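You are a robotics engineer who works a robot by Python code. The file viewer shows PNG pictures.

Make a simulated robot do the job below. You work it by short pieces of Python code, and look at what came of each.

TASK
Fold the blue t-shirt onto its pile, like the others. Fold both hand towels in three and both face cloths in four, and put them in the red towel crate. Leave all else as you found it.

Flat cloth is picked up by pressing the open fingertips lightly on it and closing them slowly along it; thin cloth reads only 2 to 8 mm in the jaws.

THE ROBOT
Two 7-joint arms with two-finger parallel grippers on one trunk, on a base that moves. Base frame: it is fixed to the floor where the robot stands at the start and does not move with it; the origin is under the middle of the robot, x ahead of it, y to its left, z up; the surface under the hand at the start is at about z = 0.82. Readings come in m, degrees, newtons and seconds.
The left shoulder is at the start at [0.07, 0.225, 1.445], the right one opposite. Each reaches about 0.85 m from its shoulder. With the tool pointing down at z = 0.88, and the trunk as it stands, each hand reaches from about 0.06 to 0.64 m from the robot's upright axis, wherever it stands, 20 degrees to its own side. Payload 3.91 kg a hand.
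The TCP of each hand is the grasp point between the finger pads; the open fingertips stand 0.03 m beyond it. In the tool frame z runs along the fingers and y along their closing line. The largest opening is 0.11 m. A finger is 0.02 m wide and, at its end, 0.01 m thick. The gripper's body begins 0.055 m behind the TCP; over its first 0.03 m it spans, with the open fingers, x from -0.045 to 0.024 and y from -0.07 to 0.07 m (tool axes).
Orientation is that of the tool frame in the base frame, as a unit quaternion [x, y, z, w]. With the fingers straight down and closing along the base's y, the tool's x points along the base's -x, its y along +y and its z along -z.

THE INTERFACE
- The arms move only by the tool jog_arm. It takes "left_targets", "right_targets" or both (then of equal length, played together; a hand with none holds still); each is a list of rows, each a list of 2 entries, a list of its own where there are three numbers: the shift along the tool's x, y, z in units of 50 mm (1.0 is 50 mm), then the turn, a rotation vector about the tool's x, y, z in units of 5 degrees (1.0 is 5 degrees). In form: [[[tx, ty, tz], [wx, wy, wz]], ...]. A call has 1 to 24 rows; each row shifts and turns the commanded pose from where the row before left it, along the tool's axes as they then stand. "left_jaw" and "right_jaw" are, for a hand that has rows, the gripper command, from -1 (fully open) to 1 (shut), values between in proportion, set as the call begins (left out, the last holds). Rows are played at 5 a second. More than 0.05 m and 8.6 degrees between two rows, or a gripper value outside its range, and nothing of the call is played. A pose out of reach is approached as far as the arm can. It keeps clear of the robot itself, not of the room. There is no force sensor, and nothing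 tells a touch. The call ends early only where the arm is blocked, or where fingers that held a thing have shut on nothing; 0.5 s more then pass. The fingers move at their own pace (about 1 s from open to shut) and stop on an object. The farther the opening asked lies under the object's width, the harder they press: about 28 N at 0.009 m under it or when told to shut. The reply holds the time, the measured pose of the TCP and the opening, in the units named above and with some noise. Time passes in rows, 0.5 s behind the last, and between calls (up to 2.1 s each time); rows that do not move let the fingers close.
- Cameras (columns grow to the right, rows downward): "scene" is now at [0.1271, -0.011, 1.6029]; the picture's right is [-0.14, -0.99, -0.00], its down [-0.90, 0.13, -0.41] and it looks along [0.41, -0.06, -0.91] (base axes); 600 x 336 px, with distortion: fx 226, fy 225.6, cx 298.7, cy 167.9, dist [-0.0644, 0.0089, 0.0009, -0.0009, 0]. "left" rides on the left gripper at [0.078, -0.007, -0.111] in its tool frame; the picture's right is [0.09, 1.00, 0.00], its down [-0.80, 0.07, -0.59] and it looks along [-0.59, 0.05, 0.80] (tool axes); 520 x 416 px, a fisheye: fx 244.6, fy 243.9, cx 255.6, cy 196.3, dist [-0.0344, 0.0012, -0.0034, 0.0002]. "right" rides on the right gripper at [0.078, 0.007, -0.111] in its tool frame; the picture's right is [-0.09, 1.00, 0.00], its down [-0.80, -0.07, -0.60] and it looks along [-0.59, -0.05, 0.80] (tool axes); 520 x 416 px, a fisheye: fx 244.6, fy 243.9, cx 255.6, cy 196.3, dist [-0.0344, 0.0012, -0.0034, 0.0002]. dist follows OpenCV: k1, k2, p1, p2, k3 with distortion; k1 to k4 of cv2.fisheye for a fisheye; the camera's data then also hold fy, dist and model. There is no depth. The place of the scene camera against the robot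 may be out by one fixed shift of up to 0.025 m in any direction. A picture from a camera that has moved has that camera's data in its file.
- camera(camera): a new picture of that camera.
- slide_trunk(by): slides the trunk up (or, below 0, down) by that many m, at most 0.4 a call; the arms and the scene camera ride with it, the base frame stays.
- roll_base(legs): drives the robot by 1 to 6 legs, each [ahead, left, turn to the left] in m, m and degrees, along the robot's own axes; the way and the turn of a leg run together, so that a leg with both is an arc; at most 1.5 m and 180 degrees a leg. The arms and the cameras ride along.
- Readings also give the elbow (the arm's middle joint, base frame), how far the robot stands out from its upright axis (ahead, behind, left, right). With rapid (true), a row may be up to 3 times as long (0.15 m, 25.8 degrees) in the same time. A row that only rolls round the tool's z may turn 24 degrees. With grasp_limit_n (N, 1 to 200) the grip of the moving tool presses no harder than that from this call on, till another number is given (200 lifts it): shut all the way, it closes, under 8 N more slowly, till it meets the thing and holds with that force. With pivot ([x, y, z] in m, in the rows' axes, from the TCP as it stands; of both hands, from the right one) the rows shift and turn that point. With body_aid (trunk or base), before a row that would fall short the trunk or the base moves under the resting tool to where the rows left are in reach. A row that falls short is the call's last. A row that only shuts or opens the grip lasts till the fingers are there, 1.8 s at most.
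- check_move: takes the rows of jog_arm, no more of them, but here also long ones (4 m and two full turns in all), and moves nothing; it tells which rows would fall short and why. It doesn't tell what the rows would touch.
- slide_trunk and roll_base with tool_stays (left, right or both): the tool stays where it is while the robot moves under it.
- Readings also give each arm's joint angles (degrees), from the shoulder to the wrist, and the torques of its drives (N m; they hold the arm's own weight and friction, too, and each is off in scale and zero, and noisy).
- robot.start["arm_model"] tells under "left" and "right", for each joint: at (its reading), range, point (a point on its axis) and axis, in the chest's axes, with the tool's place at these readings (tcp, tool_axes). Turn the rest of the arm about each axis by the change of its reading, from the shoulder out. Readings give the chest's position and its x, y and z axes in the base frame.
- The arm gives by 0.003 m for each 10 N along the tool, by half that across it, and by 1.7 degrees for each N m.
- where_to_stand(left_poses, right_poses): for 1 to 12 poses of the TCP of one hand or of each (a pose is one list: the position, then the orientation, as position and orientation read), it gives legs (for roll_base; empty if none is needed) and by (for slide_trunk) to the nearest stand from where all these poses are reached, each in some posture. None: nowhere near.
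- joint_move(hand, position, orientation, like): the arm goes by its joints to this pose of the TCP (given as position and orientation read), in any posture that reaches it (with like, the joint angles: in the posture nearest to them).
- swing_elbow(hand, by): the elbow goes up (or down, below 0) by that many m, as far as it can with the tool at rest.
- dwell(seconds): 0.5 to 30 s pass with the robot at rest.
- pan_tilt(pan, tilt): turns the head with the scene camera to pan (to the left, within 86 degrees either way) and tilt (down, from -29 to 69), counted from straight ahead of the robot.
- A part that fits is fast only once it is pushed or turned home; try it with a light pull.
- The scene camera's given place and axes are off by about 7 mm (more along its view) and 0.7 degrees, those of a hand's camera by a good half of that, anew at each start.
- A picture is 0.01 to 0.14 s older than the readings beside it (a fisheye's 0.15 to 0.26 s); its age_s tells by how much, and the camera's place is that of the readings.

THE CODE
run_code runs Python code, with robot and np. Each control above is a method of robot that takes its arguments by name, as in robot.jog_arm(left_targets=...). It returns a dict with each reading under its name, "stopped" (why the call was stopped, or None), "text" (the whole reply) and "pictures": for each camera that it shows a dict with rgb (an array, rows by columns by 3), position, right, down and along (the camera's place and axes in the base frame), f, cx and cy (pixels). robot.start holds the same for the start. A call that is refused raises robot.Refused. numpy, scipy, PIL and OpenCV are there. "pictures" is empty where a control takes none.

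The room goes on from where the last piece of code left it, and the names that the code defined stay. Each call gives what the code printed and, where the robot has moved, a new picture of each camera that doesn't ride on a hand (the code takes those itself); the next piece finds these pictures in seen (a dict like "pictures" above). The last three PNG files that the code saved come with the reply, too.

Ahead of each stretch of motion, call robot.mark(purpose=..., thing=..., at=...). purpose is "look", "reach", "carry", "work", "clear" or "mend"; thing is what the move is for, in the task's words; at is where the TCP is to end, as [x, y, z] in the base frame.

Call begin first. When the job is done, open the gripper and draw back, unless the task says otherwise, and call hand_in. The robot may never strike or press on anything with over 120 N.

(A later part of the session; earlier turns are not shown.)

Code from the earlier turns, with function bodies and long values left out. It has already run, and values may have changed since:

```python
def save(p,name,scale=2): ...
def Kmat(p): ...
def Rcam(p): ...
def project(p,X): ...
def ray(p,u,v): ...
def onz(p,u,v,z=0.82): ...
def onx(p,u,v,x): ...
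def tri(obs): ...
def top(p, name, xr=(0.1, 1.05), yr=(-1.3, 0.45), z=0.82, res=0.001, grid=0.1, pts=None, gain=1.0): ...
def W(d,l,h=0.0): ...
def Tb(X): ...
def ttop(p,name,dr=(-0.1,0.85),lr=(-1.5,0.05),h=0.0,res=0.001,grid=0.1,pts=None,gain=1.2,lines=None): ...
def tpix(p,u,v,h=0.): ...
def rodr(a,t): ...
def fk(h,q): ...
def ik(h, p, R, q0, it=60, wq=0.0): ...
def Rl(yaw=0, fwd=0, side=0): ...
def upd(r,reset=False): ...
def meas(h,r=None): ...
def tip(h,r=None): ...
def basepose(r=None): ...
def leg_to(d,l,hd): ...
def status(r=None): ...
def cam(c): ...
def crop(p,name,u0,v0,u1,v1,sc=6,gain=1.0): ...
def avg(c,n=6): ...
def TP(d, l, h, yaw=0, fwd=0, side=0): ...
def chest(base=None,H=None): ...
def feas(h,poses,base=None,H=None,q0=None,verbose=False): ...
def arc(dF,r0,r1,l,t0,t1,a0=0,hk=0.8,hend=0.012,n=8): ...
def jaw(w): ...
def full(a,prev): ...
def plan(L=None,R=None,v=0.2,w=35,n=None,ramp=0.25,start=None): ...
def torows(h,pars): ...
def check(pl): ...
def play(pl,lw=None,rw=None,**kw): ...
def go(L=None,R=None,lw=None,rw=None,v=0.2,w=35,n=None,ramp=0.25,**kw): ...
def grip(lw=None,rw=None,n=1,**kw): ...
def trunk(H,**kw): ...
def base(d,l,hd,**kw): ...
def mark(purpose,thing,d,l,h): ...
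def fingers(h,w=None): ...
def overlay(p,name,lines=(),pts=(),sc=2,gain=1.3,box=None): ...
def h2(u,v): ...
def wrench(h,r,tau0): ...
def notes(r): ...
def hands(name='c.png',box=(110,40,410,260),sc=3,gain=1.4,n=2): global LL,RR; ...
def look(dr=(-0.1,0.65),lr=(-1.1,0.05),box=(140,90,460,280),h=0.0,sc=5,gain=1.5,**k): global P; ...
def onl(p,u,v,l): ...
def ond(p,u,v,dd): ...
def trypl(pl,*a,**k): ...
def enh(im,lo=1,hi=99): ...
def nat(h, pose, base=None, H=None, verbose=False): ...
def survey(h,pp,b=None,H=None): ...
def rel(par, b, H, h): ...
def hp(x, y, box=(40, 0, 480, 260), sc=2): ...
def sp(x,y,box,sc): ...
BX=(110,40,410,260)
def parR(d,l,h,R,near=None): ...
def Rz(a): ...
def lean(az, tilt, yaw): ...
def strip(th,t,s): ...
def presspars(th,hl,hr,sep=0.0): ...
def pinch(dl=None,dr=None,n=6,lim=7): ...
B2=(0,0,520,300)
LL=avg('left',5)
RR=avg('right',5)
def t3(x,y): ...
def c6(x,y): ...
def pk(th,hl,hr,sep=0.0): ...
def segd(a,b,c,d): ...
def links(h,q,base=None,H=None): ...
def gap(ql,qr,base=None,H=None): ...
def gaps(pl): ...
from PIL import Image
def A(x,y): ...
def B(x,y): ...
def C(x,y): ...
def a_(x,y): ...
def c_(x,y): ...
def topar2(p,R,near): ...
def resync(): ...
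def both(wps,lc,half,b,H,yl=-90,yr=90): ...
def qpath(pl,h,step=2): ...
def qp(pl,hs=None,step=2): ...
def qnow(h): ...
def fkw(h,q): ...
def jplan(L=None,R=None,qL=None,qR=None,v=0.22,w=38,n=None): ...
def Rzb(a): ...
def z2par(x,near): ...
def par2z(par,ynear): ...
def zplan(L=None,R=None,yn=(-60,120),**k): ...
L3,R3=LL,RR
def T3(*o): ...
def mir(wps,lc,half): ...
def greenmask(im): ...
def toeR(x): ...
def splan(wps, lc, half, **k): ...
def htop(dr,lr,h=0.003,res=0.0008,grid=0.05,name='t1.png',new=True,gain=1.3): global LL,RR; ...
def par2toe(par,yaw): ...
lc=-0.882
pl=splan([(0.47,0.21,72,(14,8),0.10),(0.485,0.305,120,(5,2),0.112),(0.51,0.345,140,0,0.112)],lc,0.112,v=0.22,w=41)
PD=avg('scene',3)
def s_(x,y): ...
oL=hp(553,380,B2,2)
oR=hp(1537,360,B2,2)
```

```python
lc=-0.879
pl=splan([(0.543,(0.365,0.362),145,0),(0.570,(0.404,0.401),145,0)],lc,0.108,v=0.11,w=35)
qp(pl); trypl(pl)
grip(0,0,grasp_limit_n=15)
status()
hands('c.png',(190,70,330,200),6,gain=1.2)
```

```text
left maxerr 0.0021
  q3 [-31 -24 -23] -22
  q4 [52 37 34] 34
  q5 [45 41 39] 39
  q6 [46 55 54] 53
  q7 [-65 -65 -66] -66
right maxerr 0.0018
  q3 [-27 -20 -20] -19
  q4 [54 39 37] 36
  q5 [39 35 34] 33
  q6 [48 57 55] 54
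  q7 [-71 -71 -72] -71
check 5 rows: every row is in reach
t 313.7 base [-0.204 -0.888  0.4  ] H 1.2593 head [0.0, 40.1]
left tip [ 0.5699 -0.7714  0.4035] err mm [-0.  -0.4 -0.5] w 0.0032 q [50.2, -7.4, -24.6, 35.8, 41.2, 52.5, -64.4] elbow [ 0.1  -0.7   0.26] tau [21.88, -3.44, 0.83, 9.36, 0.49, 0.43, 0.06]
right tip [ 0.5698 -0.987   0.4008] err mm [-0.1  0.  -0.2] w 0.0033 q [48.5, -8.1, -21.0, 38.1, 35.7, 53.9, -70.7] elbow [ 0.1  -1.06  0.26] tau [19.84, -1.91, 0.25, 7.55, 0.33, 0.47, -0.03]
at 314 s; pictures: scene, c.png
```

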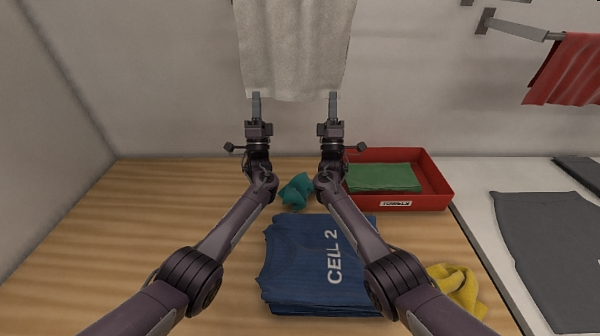

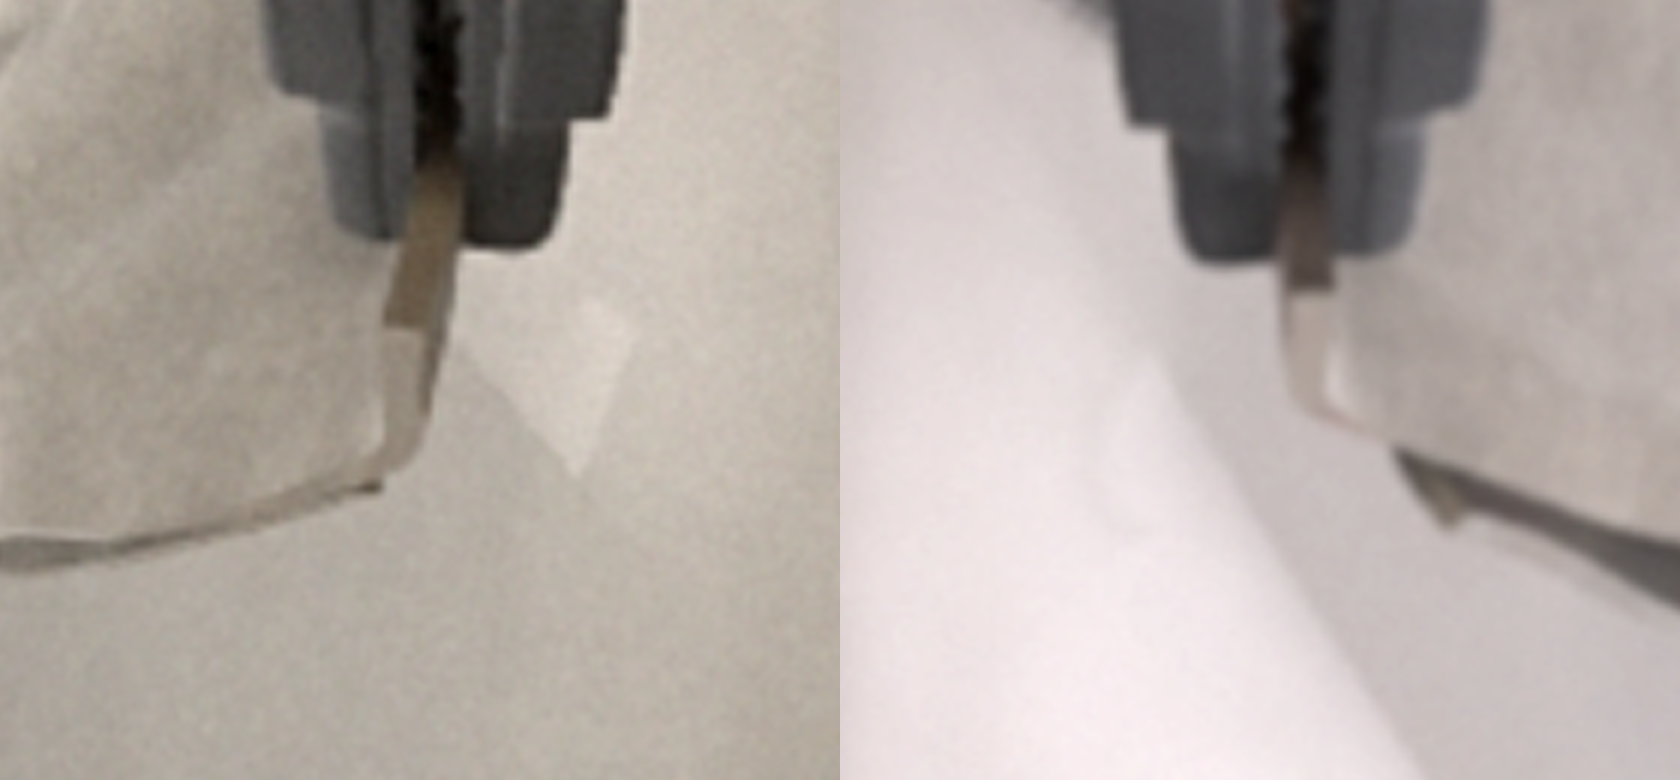

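```python
mark('carry','white hand towel',0.17,-0.76,0.675)
pl=splan([(0.505,0.425,122,0,0.112),(0.425,0.49,103,4,0.117)],lc,0.117,v=0.18,w=40)
qp(pl); trypl(pl,0,0,grasp_limit_n=30)
trunk(1.445)
base(-0.46,-0.888,0)
status()
```

```text
left maxerr 0.0023
  q3 [-29 -35 -34 -31] -29
  q4 [ 44  80 103 120] 121
  q5 [41 36 34 29] 28
  q6 [ 45  12 -14 -39] -42
  q7 [-66 -76 -83 -87] -87
right maxerr 0.0021
  q3 [-24 -30 -30 -28] -27
  q4 [ 46  81 104 120] 121
  q5 [36 32 31 29] 28
  q6 [ 47  14 -12 -37] -41
  q7 [-72 -80 -88 -93] -93
check 8 rows: every row is in reach
t 322.9 base [-0.465 -0.889  0.2  ] H 1.4444 head [0.0, 40.1]
left tip [ 0.1664 -0.7646  0.6746] err mm [0. 0. 0.] w 0.0029 q [31.9, 22.3, -34.2, 121.9, 31.3, -44.2, -81.9] elbow [-0.23 -0.56  0.39] tau [15.27, -1.07, 4.97, 5.99, 0.28, 0.97, 0.1]
right tip [ 0.165  -0.9985  0.6753] err mm [0. 0. 0.] w 0.0029 q [28.8, 15.2, -30.8, 122.1, 30.9, -43.0, -89.7] elbow [-0.24 -1.18  0.38] tau [13.7, -0.8, 3.64, 5.05, 0.0, 1.03, -0.02]
at 323 s; pictures: scene
```

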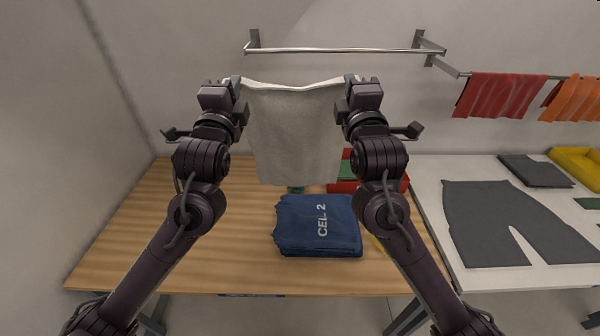

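```python
mark('carry','white hand towel',0.41,-0.46,0.675)
base(-0.215,-0.578,0)
upd(robot.pan_tilt(pan=0,tilt=62))
resync(); status()
lc=-0.575
wps=[(0.405,0.535,78,(8,10)),(0.345,0.455,62,(8,10)),(0.20,0.30,35,(5,6)),(0.05,0.152,10,0)]
pl=splan(wps,lc,0.121,v=0.2,w=35)
qp(pl); check(pl)
P=cam('scene')
```

```text
t 327.7 base [-0.21  -0.569  0.   ] H 1.4444 head [0.0, 62.0]
left tip [ 0.421  -0.4484  0.674 ] err mm [0. 0. 0.] w 0.0029 q [31.9, 22.3, -34.2, 122.0, 31.4, -44.2, -82.0] elbow [ 0.02 -0.24  0.39] tau [14.8, -0.58, 4.91, 6.53, 0.39, 0.92, -0.01]
right tip [ 0.4204 -0.6825  0.6749] err mm [0. 0. 0.] w 0.0029 q [28.8, 15.2, -30.8, 122.2, 30.9, -43.0, -89.7] elbow [ 0.02 -0.86  0.38] tau [13.3, -0.43, 3.33, 5.11, 0.11, 0.96, -0.04]
left maxerr 0.0013
  q3 [-34 -31 -25 -22 -23 -26 -31 -35 -38 -40] -40
  q4 [122 124 125 130 135 138 139 138 135 131] 130
  q5 [30 22 10  6  6  8 10 11 12 12] 12
  q6 [-45 -51 -59 -69 -76 -80 -83 -84 -84 -84] -84
  q7 [-81 -76 -71 -70 -69 -65 -60 -56 -53 -52] -52
right maxerr 0.002
  q3 [-30 -22 -14 -11 -10 -14 -18 -22 -27 -30] -30
  q4 [122 125 126 131 136 139 140 139 136 132] 131
  q5 [ 29  14  -3 -10 -11  -9  -7  -6  -4  -4] -3
  q6 [-44 -50 -58 -68 -75 -78 -80 -82 -82 -83] -82
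  q7 [-88 -79 -71 -70 -70 -65 -58 -52 -47 -44] -43
check 20 rows: every row is in reach
at 329 s; pictures: scene
```

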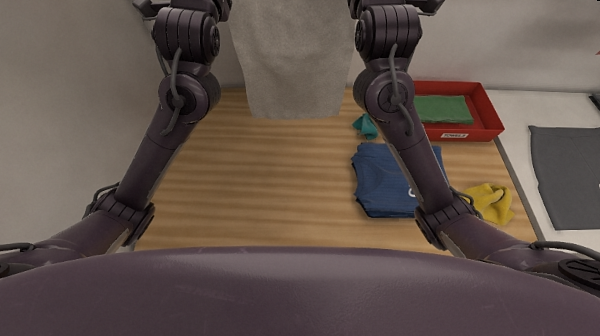

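```python
mark('work','white hand towel',0.05,-0.454,0.152)
trypl(pl); status()
def htop(dr,lr,h=0.003,res=0.0008,grid=0.05,name='t1.png',new=True,gain=1.3):
    global LL,RR
    if new: LL=avg('left',2); RR=avg('right',2)
    ttop(LL,name,dr,lr,h,res,grid,gain=gain); a=Image.open(name).copy()
    ttop(RR,name,dr,lr,h,res,grid,gain=gain); b=Image.open(name).copy()
    c=Image.new('RGB',(a.width*2,a.height)); c.paste(a,(0,0)); c.paste(b,(a.width,0)); c.save(name)
look((-0.05,0.5),(-0.85,-0.3),(210,110,400,270),0.003,6,gain=1.2)
htop((-0.05,0.5),(-0.8,-0.35),0.003,gain=1.0)
```

```text
check 20 rows: every row is in reach
t 333.6 base [-0.21  -0.569  0.   ] H 1.4446 head [0.0, 62.0]
left tip [ 0.05   -0.4538  0.1514] err mm [ 0.   0.  -0.6] w 0.0029 q [-25.4, 32.3, -37.3, 130.4, 4.0, -84.0, -46.5] elbow [-0.24 -0.19  0.38] tau [1.75, 1.25, 1.01, 9.67, 0.24, -0.09, 0.1]
right tip [ 0.049  -0.6955  0.1521] err mm [-0.8  0.3  0.2] w 0.0029 q [-30.5, 29.2, -28.4, 131.5, -10.2, -83.0, -39.9] elbow [-0.26 -0.93  0.39] tau [0.06, 1.97, 0.93, 7.14, 0.12, -0.08, -0.01]
at 334 s; pictures: scene, t0.png, s.png, t1.png
```

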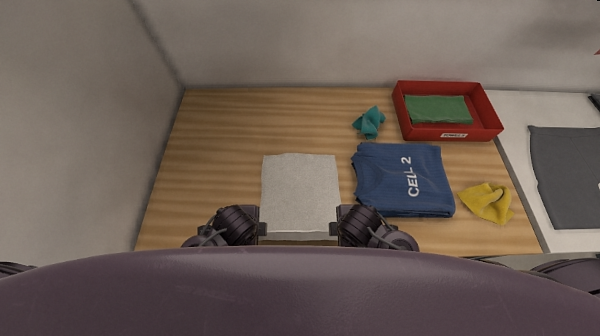

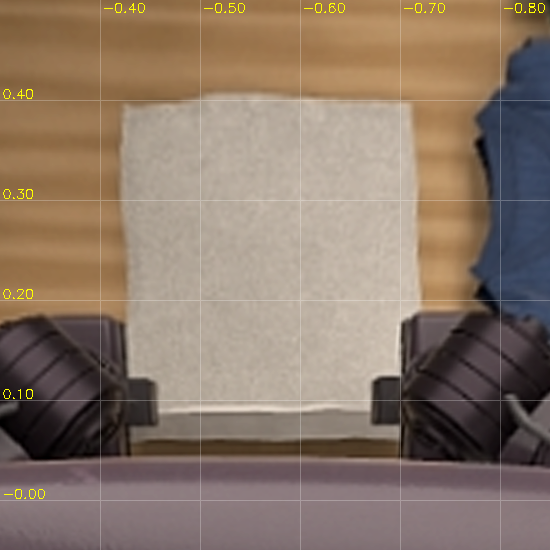

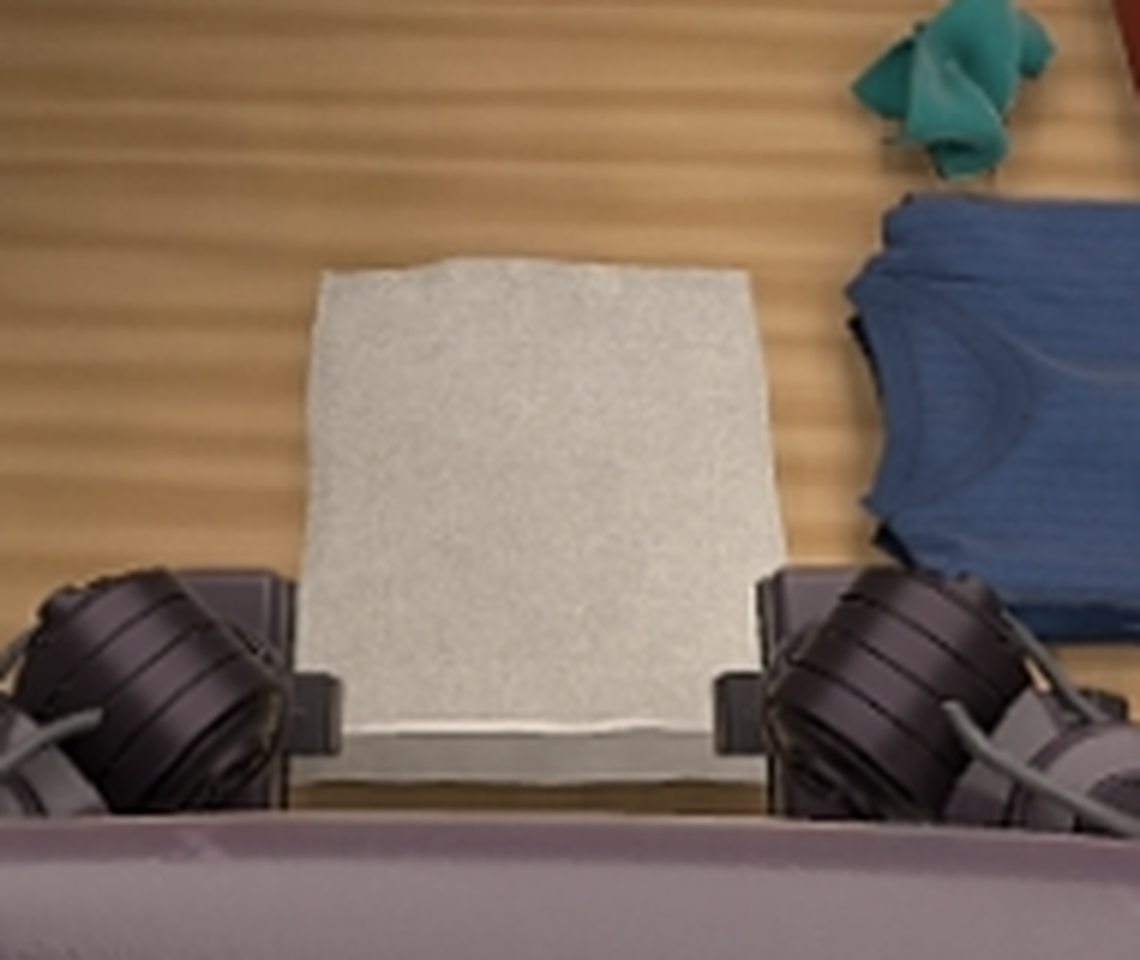

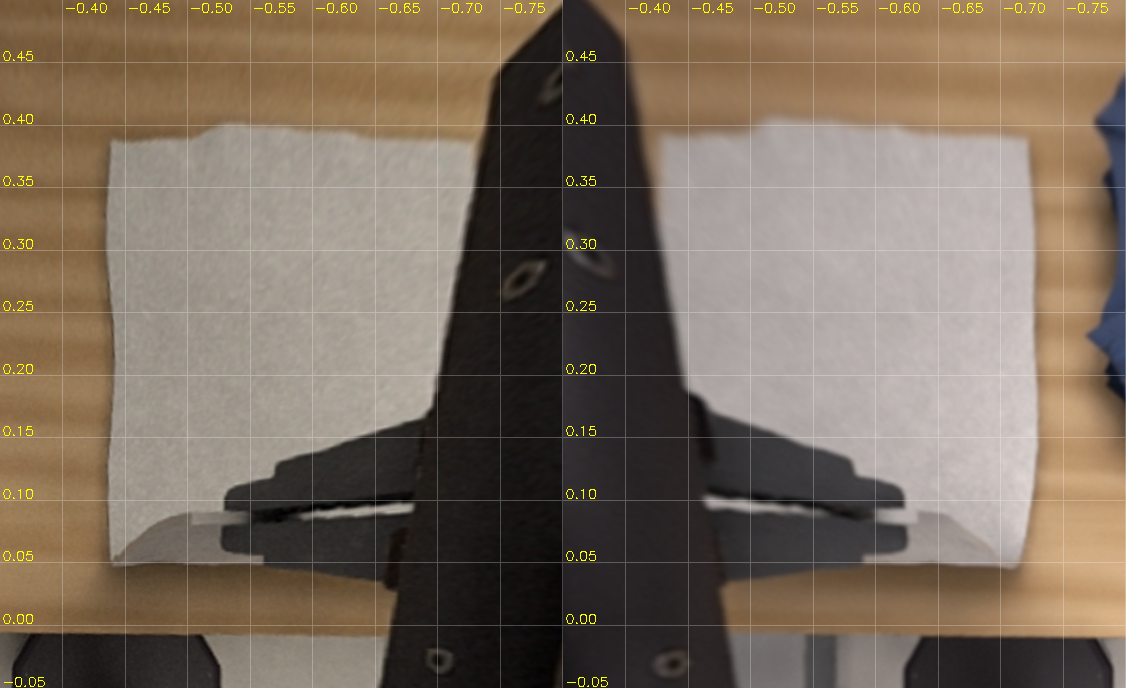

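```python
mark('work','white hand towel',0.2,-0.46,0.014)
lc=-0.5835
pl=splan([(0.085,0.128,1,0,0.122,-0.579),(0.143,0.068,-13,0),(0.199,0.014,-24,0)],lc,0.1225,v=0.14,w=30)
qp(pl); trypl(pl); status()
hands('c.png',B2,2,gain=1.1)
for n in (): pass
look((-0.05,0.5),(-0.85,-0.3),(210,110,400,270),0.005,6,gain=1.2)
```

```text
left maxerr 0.0014
  q3 [-34 -24 -18 -13  -9] -8
  q4 [129 116 100  80  58] 53
  q5 [ 3  0 -1 -2 -2] -2
  q6 [-86 -94 -98 -99 -96] -95
  q7 [-51 -65 -71 -74 -76] -76
right maxerr 0.0016
  q3 [-25 -15 -10  -6  -4] -4
  q4 [130 118 101  82  60] 56
  q5 [-11 -14 -15 -14 -12] -12
  q6 [-85 -94 -98 -99 -97] -96
  q7 [-44 -60 -66 -69 -71] -70
check 10 rows: every row is in reach
t 336.9 base [-0.21  -0.569  0.   ] H 1.4447 head [0.0, 62.0]
left tip [ 0.1991 -0.4615  0.0144] err mm [-0.  -0.5  0.4] w 0.0029 q [15.0, -7.6, -9.4, 56.5, 0.1, -95.8, -78.4] elbow [-0.05 -0.39  0.34] tau [12.7, -3.39, -0.23, 8.43, 0.14, -0.28, 0.07]
right tip [ 0.1985 -0.7048  0.0137] err mm [-0.4  1.1 -0.3] w 0.0029 q [14.3, -5.5, -3.9, 57.9, -13.4, -96.6, -70.1] elbow [-0.05 -0.76  0.34] tau [12.26, -1.13, -0.7, 6.53, 0.04, -0.46, 0.04]
at 337 s; pictures: scene, t0.png, s.png
```

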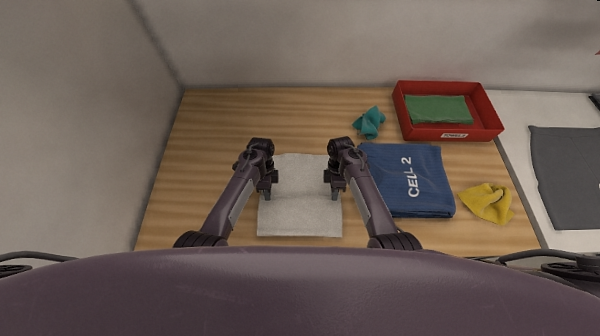

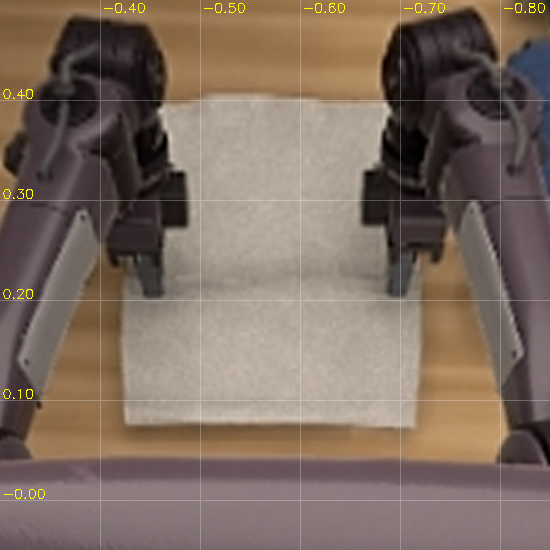

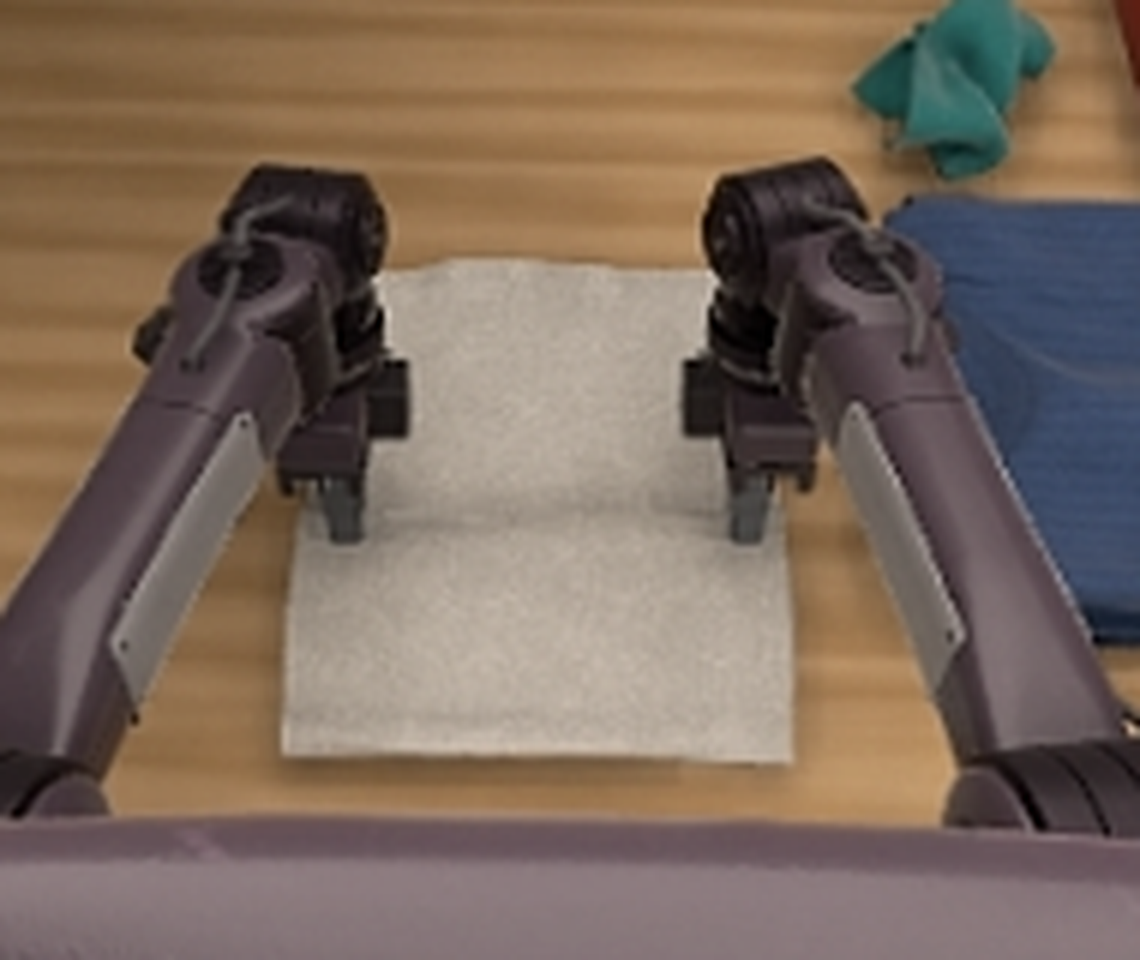

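```python
mark('clear','white hand towel',0.35,-0.466,0.075)
pl=splan([(0.200,0.018,-24,0)],lc,0.1225,n=3); play(pl,0.018,0.018)
pl=splan([(0.220,0.019,-19,0),(0.255,0.035,-11,0),(0.355,0.078,-3,0,0.117)],lc,0.1225,v=0.13,w=30)
qp(pl); trypl(pl)
mark('reach','white hand towel',0.371,-0.466,0.0)
trunk(1.39); resync(); status()
look((-0.05,0.5),(-0.85,-0.3),(210,110,400,270),0.005,6,gain=1.2)
htop((0.0,0.45),(-0.8,-0.35),0.003,gain=1.0)
```

```text
left maxerr 0.0004
  q3 [-10 -12 -12 -12 -11] -11
  q4 [56 61 61 56 50] 50
  q5 [0 1 1 1 1] 0
  q6 [-95 -90 -87 -85 -84] -83
  q7 [-78 -77 -77 -77 -77] -77
right maxerr 0.0003
  q3 [-4 -7 -8 -8 -8] -8
  q4 [58 63 63 58 53] 52
  q5 [-13 -13 -13 -12 -12] -11
  q6 [-96 -90 -88 -85 -84] -84
  q7 [-70 -69 -69 -69 -69] -69
check 9 rows: every row is in reach
t 341.3 base [-0.21  -0.569  0.   ] H 1.3894 head [0.0, 62.0]
left tip [ 0.3549 -0.4667  0.0235] err mm [0. 0. 0.] w 0.0178 q [28.9, -7.3, -11.7, 51.7, 1.3, -84.4, -77.9] elbow [ 0.02 -0.39  0.32] tau [18.07, -3.91, 0.03, 9.24, 0.0, 0.02, 0.08]
right tip [ 0.3552 -0.6999  0.0237] err mm [0. 0. 0.] w 0.0178 q [27.8, -4.1, -8.4, 54.2, -9.1, -85.2, -71.4] elbow [ 0.02 -0.77  0.31] tau [16.44, -2.54, -0.04, 7.05, 0.04, -0.03, -0.07]
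at 341 s; pictures: scene, t0.png, s.png, t1.png
```

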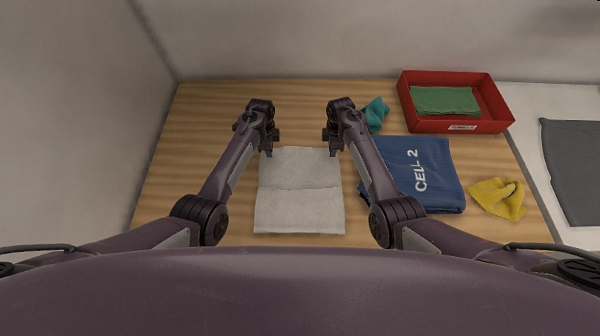

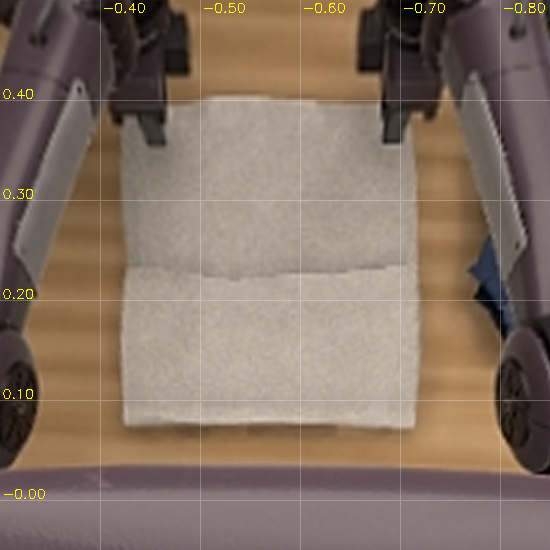

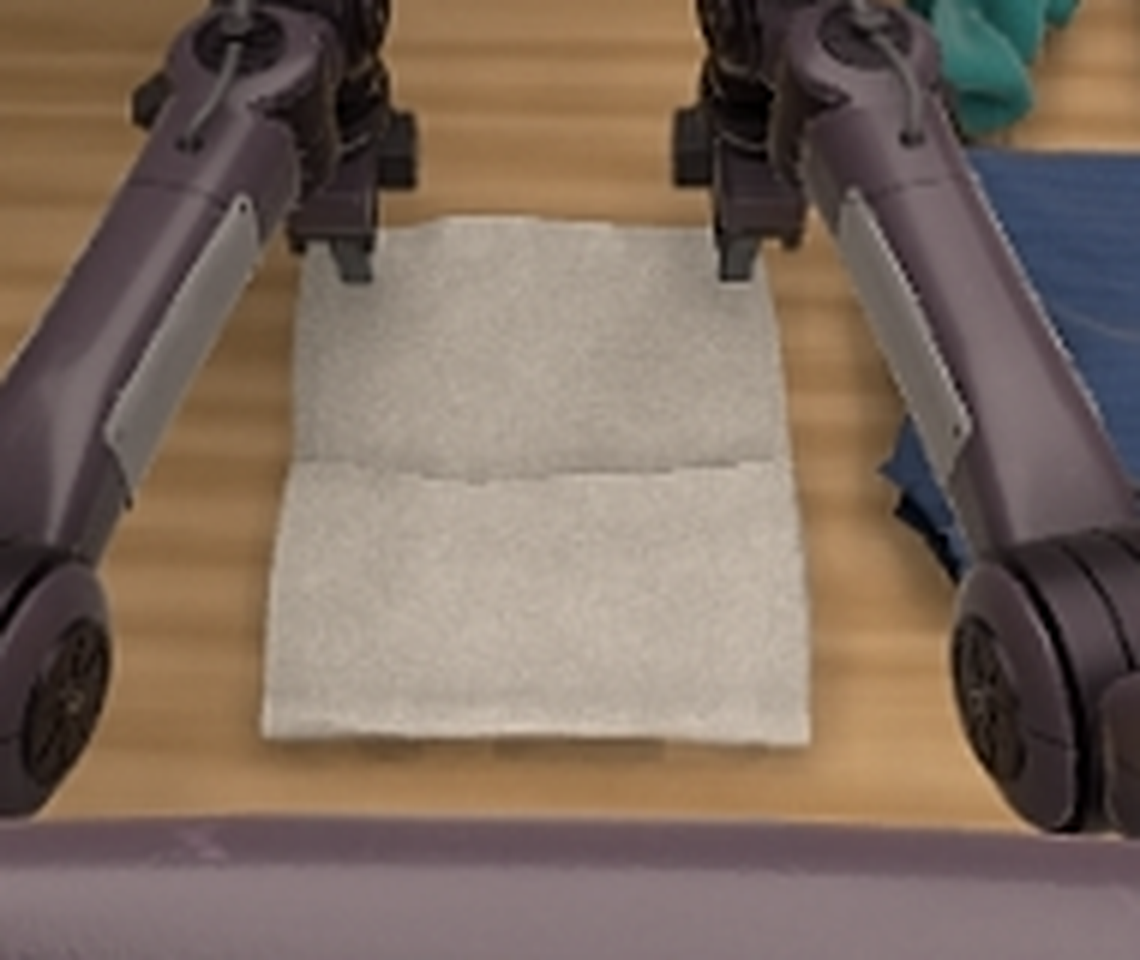

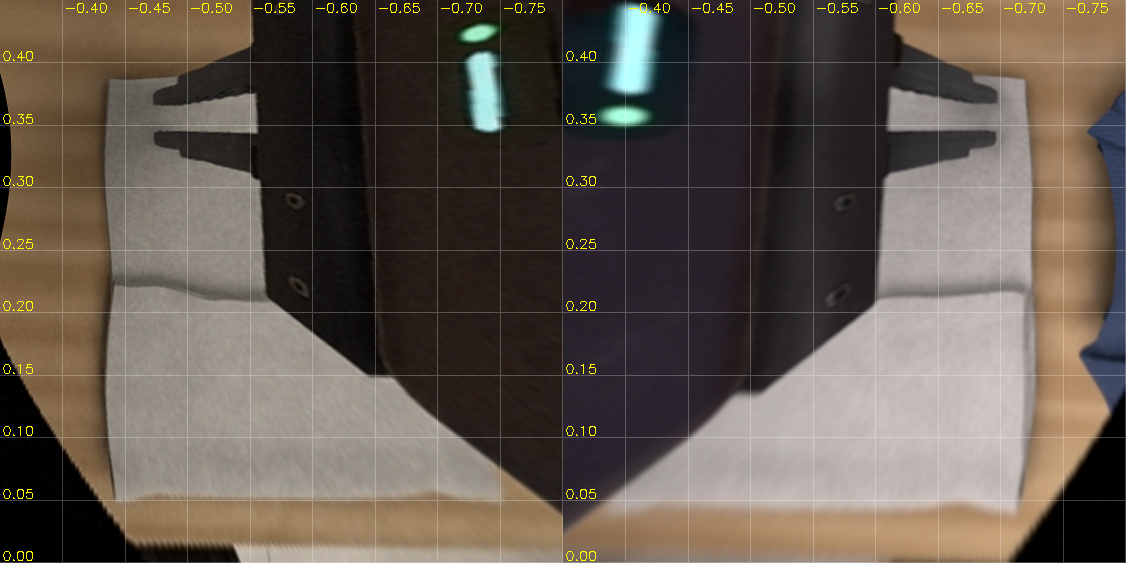

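```python
lc=-0.580
pl=splan([(0.367,0.014,-3,0),(0.3695,-0.0005,-3,0)],lc,0.116,n=6)
trypl(pl,0.045,0.045); status()
hands('c0.png',BX,3,gain=1.1)
pinch((-0.018,0,0.0008),(-0.018,0,0.0008))
status()
hands('c.png',BX,3,gain=1.1)
```

```text
check 6 rows: every row is in reach
t 342.8 base [-0.21  -0.569  0.   ] H 1.3897 head [0.0, 62.0]
left tip [ 0.3698 -0.4645  0.0022] err mm [ 0.4 -0.4  2.7] w 0.0449 q [34.9, -8.0, -9.7, 39.1, 0.3, -77.5, -78.1] elbow [ 0.04 -0.39  0.34] tau [17.4, -5.1, 0.49, 7.68, -0.07, 0.36, 0.06]
right tip [ 0.3699 -0.6963  0.0018] err mm [ 0.3 -0.2  2.3] w 0.0449 q [33.5, -4.6, -9.2, 42.0, -8.2, -78.3, -71.6] elbow [ 0.04 -0.77  0.33] tau [14.21, -2.41, 0.09, 4.98, 0.03, 0.19, -0.03]
t 347.6 base [-0.21  -0.569  0.1  ] H 1.3895 head [0.0, 62.0]
left tip [ 0.3538 -0.465   0.0034] err mm [ 2.  -0.9  3.1] w 0.0102 q [29.1, -7.2, -11.3, 48.1, 0.3, -80.2, -77.5] elbow [ 0.02 -0.39  0.32] tau [14.45, -3.67, 0.2, 6.73, 0.03, -0.19, 0.08]
right tip [ 0.3544 -0.6954  0.0032] err mm [2.7 0.5 2.9] w 0.007 q [28.4, -4.1, -9.2, 50.0, -9.2, -80.7, -70.8] elbow [ 0.02 -0.77  0.32] tau [11.43, -0.97, 0.21, 4.51, -0.06, -0.5, -0.01]
at 348 s; pictures: scene, c0.png, c.png
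```

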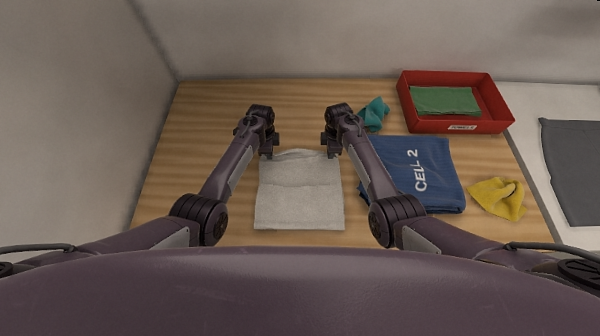

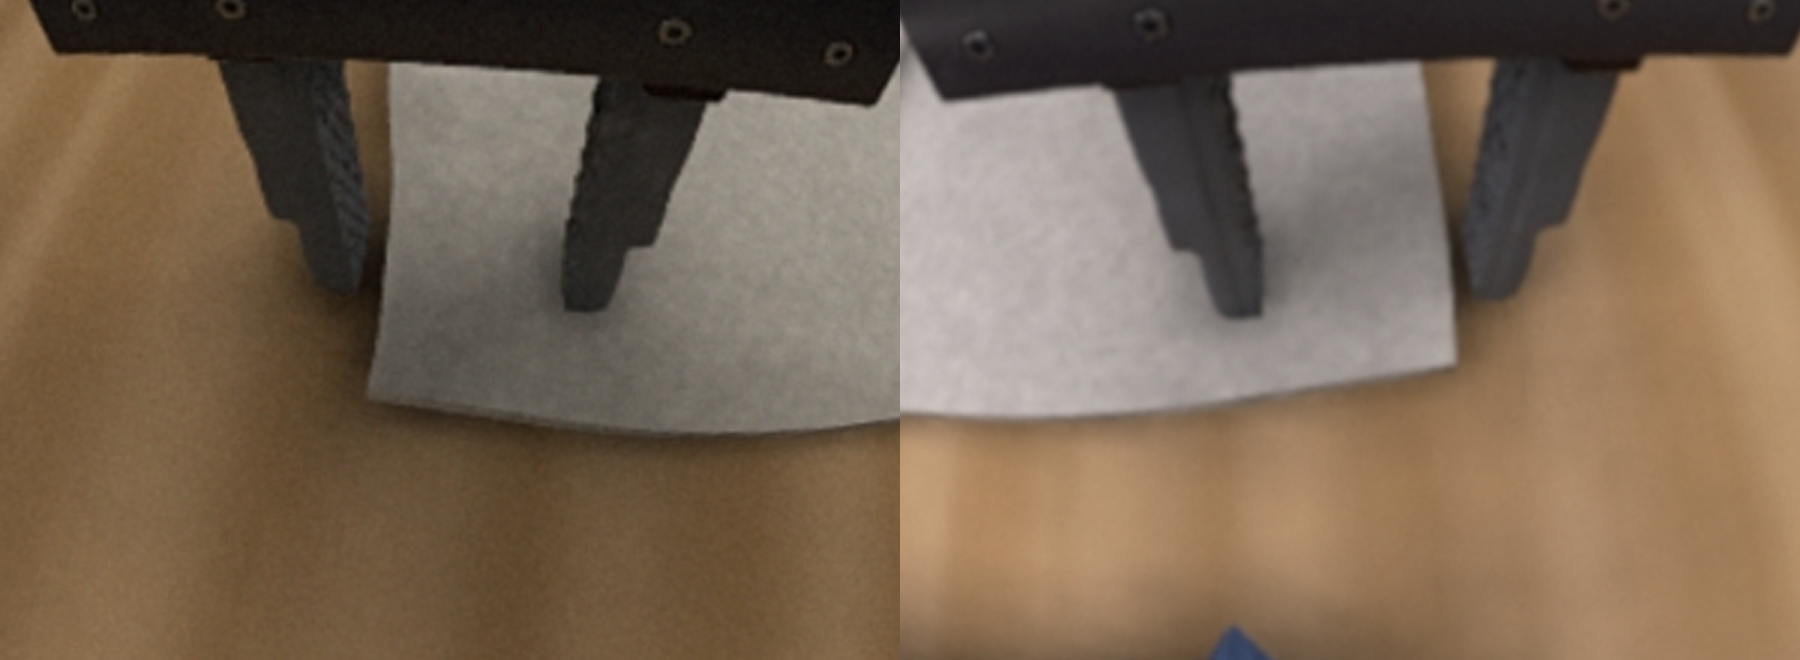

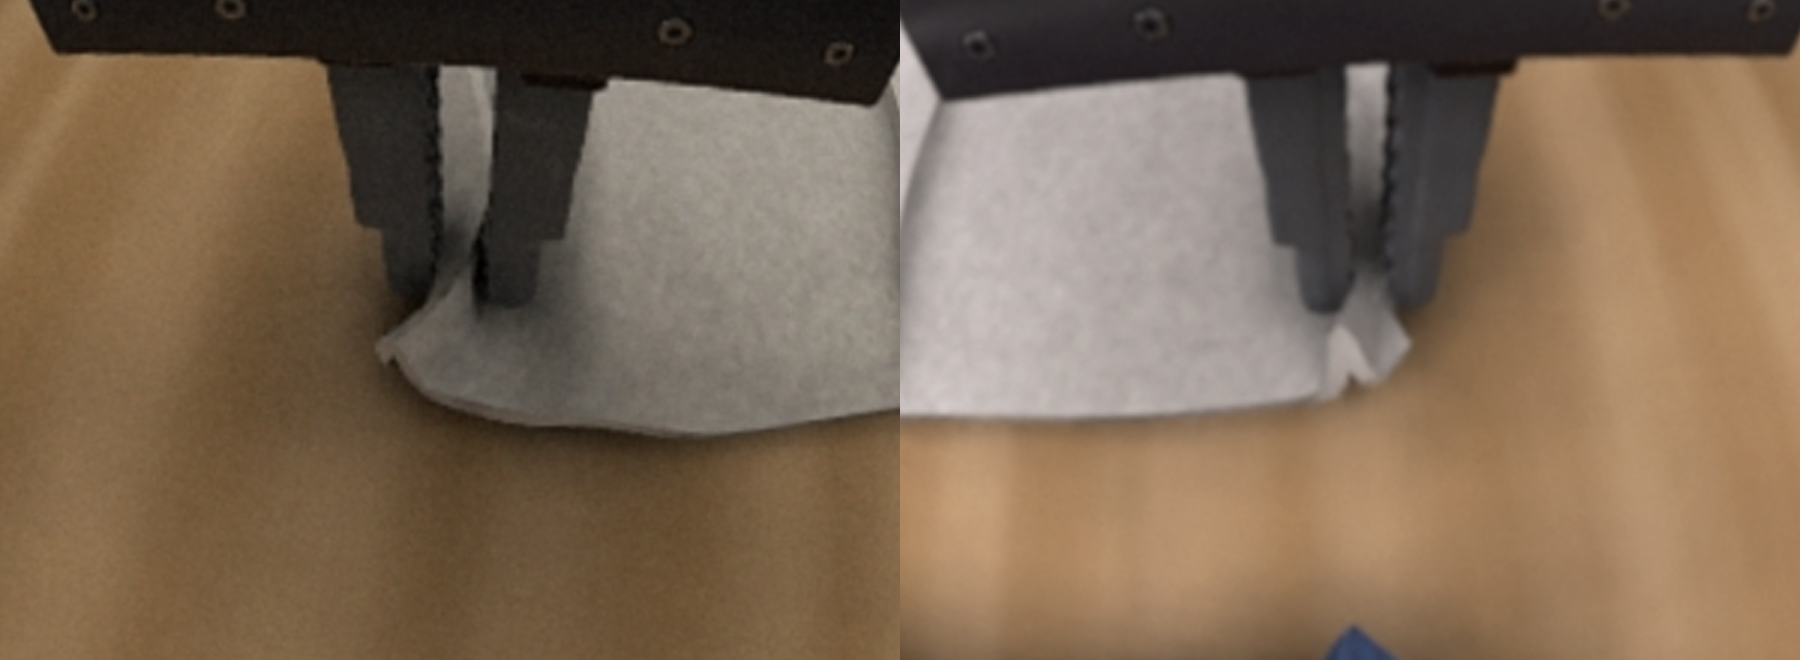

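```python
P=avg('scene',2)
def edge_d(P,l0,d0,d1,h):
    ds=np.arange(d0,d1,0.001); uv=np.array([project(P,W(d,l0,h)) for d in ds]).reshape(-1,2)
    from scipy.ndimage import map_coordinates
    im=P['rgb'].astype(float); s=(im[...,0]-im[...,2])/(im.sum(2)+1)
    v=map_coordinates(s,[uv[:,1],uv[:,0]],order=1); g=np.abs(np.gradient(v)); return round(float(ds[np.argmax(g)]),4)
print([edge_d(P,l,0.05,0.13,0.006) for l in (-0.45,-0.57,-0.69)])
f1=np.mean([edge_d(P,l,0.05,0.13,0.006) for l in (-0.45,-0.57,-0.69)])-0.009
print(f1); e=f1+0.036
mark('work','white hand towel',e,-0.465,0.024)
pl=splan([(0.345,0.012,-2,0),(0.31,0.05,2,0),(0.242,0.094,13,1),(0.175,0.06,26,3),(e,0.024,35,4,0.116,-0.582)],lc,0.116,v=0.13,w=30)
qp(pl)
grip(0,0,grasp_limit_n=30)
trypl(pl); status()
look((-0.05,0.5),(-0.85,-0.3),(210,110,400,270),0.008,6,gain=1.2)
hands('c.png',B2,2,gain=1.1)
```

```text
[0.084, 0.085, 0.085]
0.07566666666666667
left maxerr 0.0012
  q3 [-11 -14 -18 -22 -29 -38 -46 -48] -48
  q4 [ 48  66  86 102 111 114 113 111] 111
  q5 [ 0  1  2  4  8 20 32 36] 35
  q6 [-81 -87 -90 -88 -77 -61 -48 -42] -42
  q7 [-77 -77 -75 -72 -67 -66 -68 -69] -68
right maxerr 0.0017
  q3 [ -9 -10 -12 -15 -22 -34 -42 -44] -43
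  q4 [ 51  68  87 104 113 116 114 113] 113
  q5 [ -9 -10 -10  -9  -4  12  27  31] 31
  q6 [-81 -87 -90 -88 -76 -60 -47 -41] -41
  q7 [-71 -69 -68 -65 -60 -59 -64 -65] -64
check 15 rows: every row is in reach
t 352.7 base [-0.21  -0.569  0.   ] H 1.3901 head [0.0, 62.0]
left tip [ 0.1125 -0.4661  0.0231] err mm [ 0.7  0.1 -1. ] w 0.0043 q [-23.2, 30.6, -49.6, 111.0, 35.8, -42.0, -67.2] elbow [-0.23 -0.21  0.32] tau [1.47, -0.15, 0.87, 9.42, 0.34, 0.49, 0.06]
right tip [ 0.1116 -0.6976  0.0223] err mm [-0.   0.5 -1.7] w 0.007 q [-23.0, 36.4, -49.3, 112.6, 33.2, -42.3, -60.3] elbow [-0.23 -0.96  0.34] tau [0.78, 1.73, 1.38, 6.9, 0.48, 0.37, -0.06]
at 353 s; pictures: scene, t0.png, s.png
```

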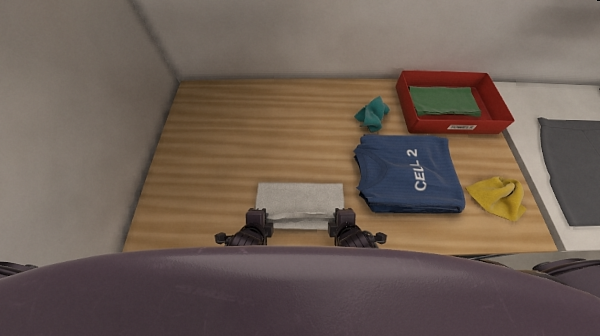

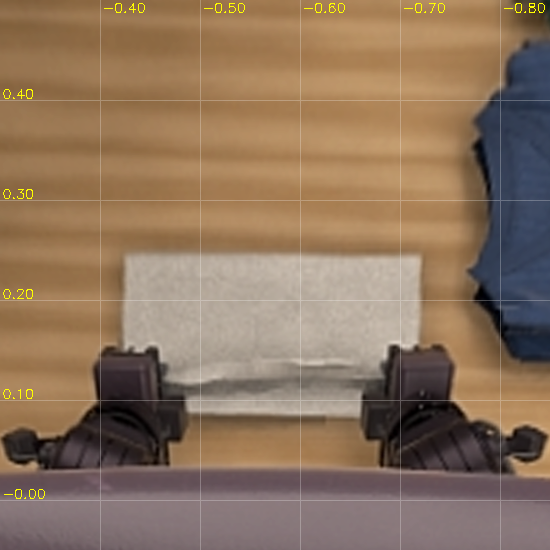

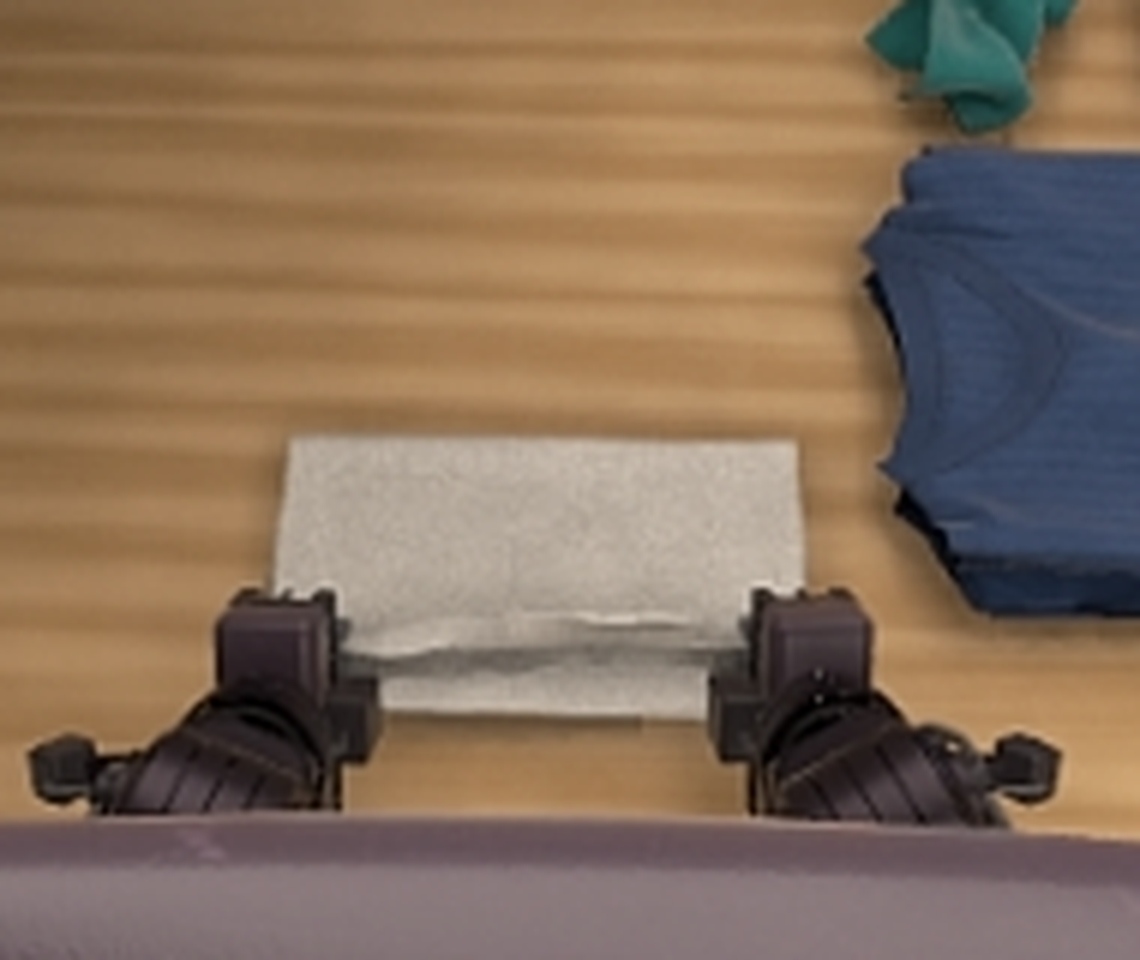

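View /workdir/runs/start0/c.png

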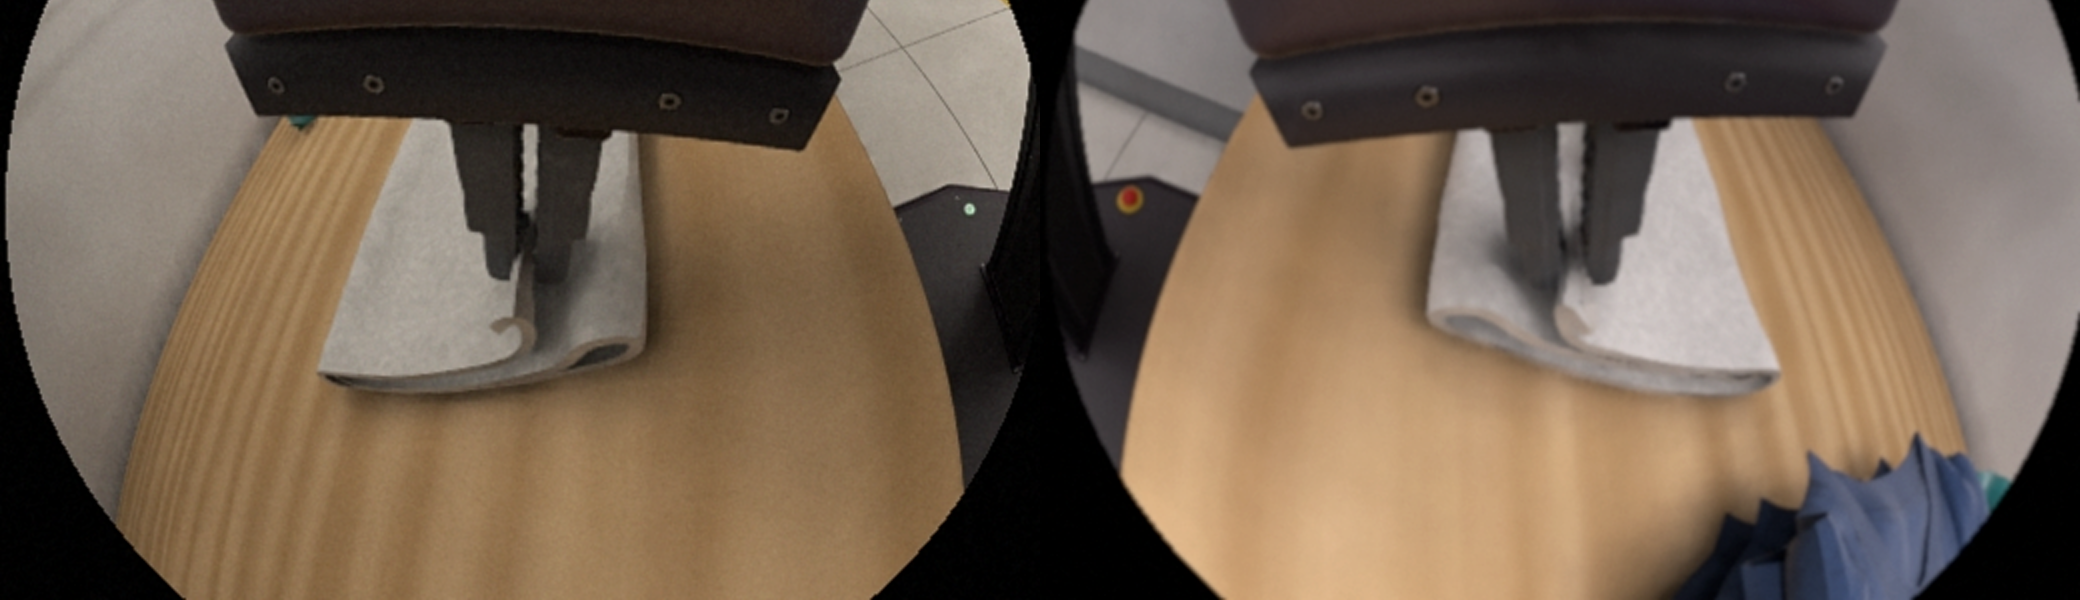

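```python
lc=-0.582
mark('clear','white hand towel',0.075,-0.466,0.06)
pl=splan([(e-0.002,0.027,35,4)],lc,0.116,n=3); play(pl,0.024,0.024)
pl=splan([(e-0.027,0.031,31,4),(e-0.045,0.045,21,3),(e-0.038,0.062,8,0,0.105)],lc,0.116,v=0.09,w=30)
qp(pl); trypl(pl); status()
look((-0.05,0.5),(-0.85,-0.3),(210,110,400,270),0.01,6,gain=1.2)
htop((0.02,0.3),(-0.78,-0.38),0.01,res=0.0005,gain=1.0)
```

```text
left maxerr 0.0007
  q3 [-50 -49 -44 -44] -44
  q4 [112 118 121 119] 118
  q5 [37 36 31 30] 29
  q6 [-43 -53 -71 -84] -83
  q7 [-68 -69 -70 -71] -70
right maxerr 0.0019
  q3 [-49 -47 -35 -33] -32
  q4 [114 119 123 121] 121
  q5 [33 29 14 11] 11
  q6 [-43 -52 -70 -82] -82
  q7 [-61 -59 -59 -62] -62
check 7 rows: every row is in reach
t 355.6 base [-0.21  -0.569  0.   ] H 1.3901 head [0.0, 62.0]
left tip [ 0.0746 -0.4765  0.0609] err mm [ 0.9  0.5 -1.1] w 0.0243 q [-18.8, 23.6, -43.7, 119.2, 27.2, -83.3, -68.9] elbow [-0.22 -0.24  0.3 ] tau [2.19, -0.96, 0.94, 9.39, 0.19, 0.23, 0.04]
right tip [ 0.0724 -0.6863  0.0601] err mm [-1.3  0.5 -1.9] w 0.024 q [-26.1, 23.1, -31.9, 122.0, 7.0, -81.1, -58.0] elbow [-0.25 -0.9   0.31] tau [1.59, 0.96, 0.43, 7.21, 0.2, 0.16, 0.0]
at 356 s; pictures: scene, t0.png, s.png, t1.png
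```

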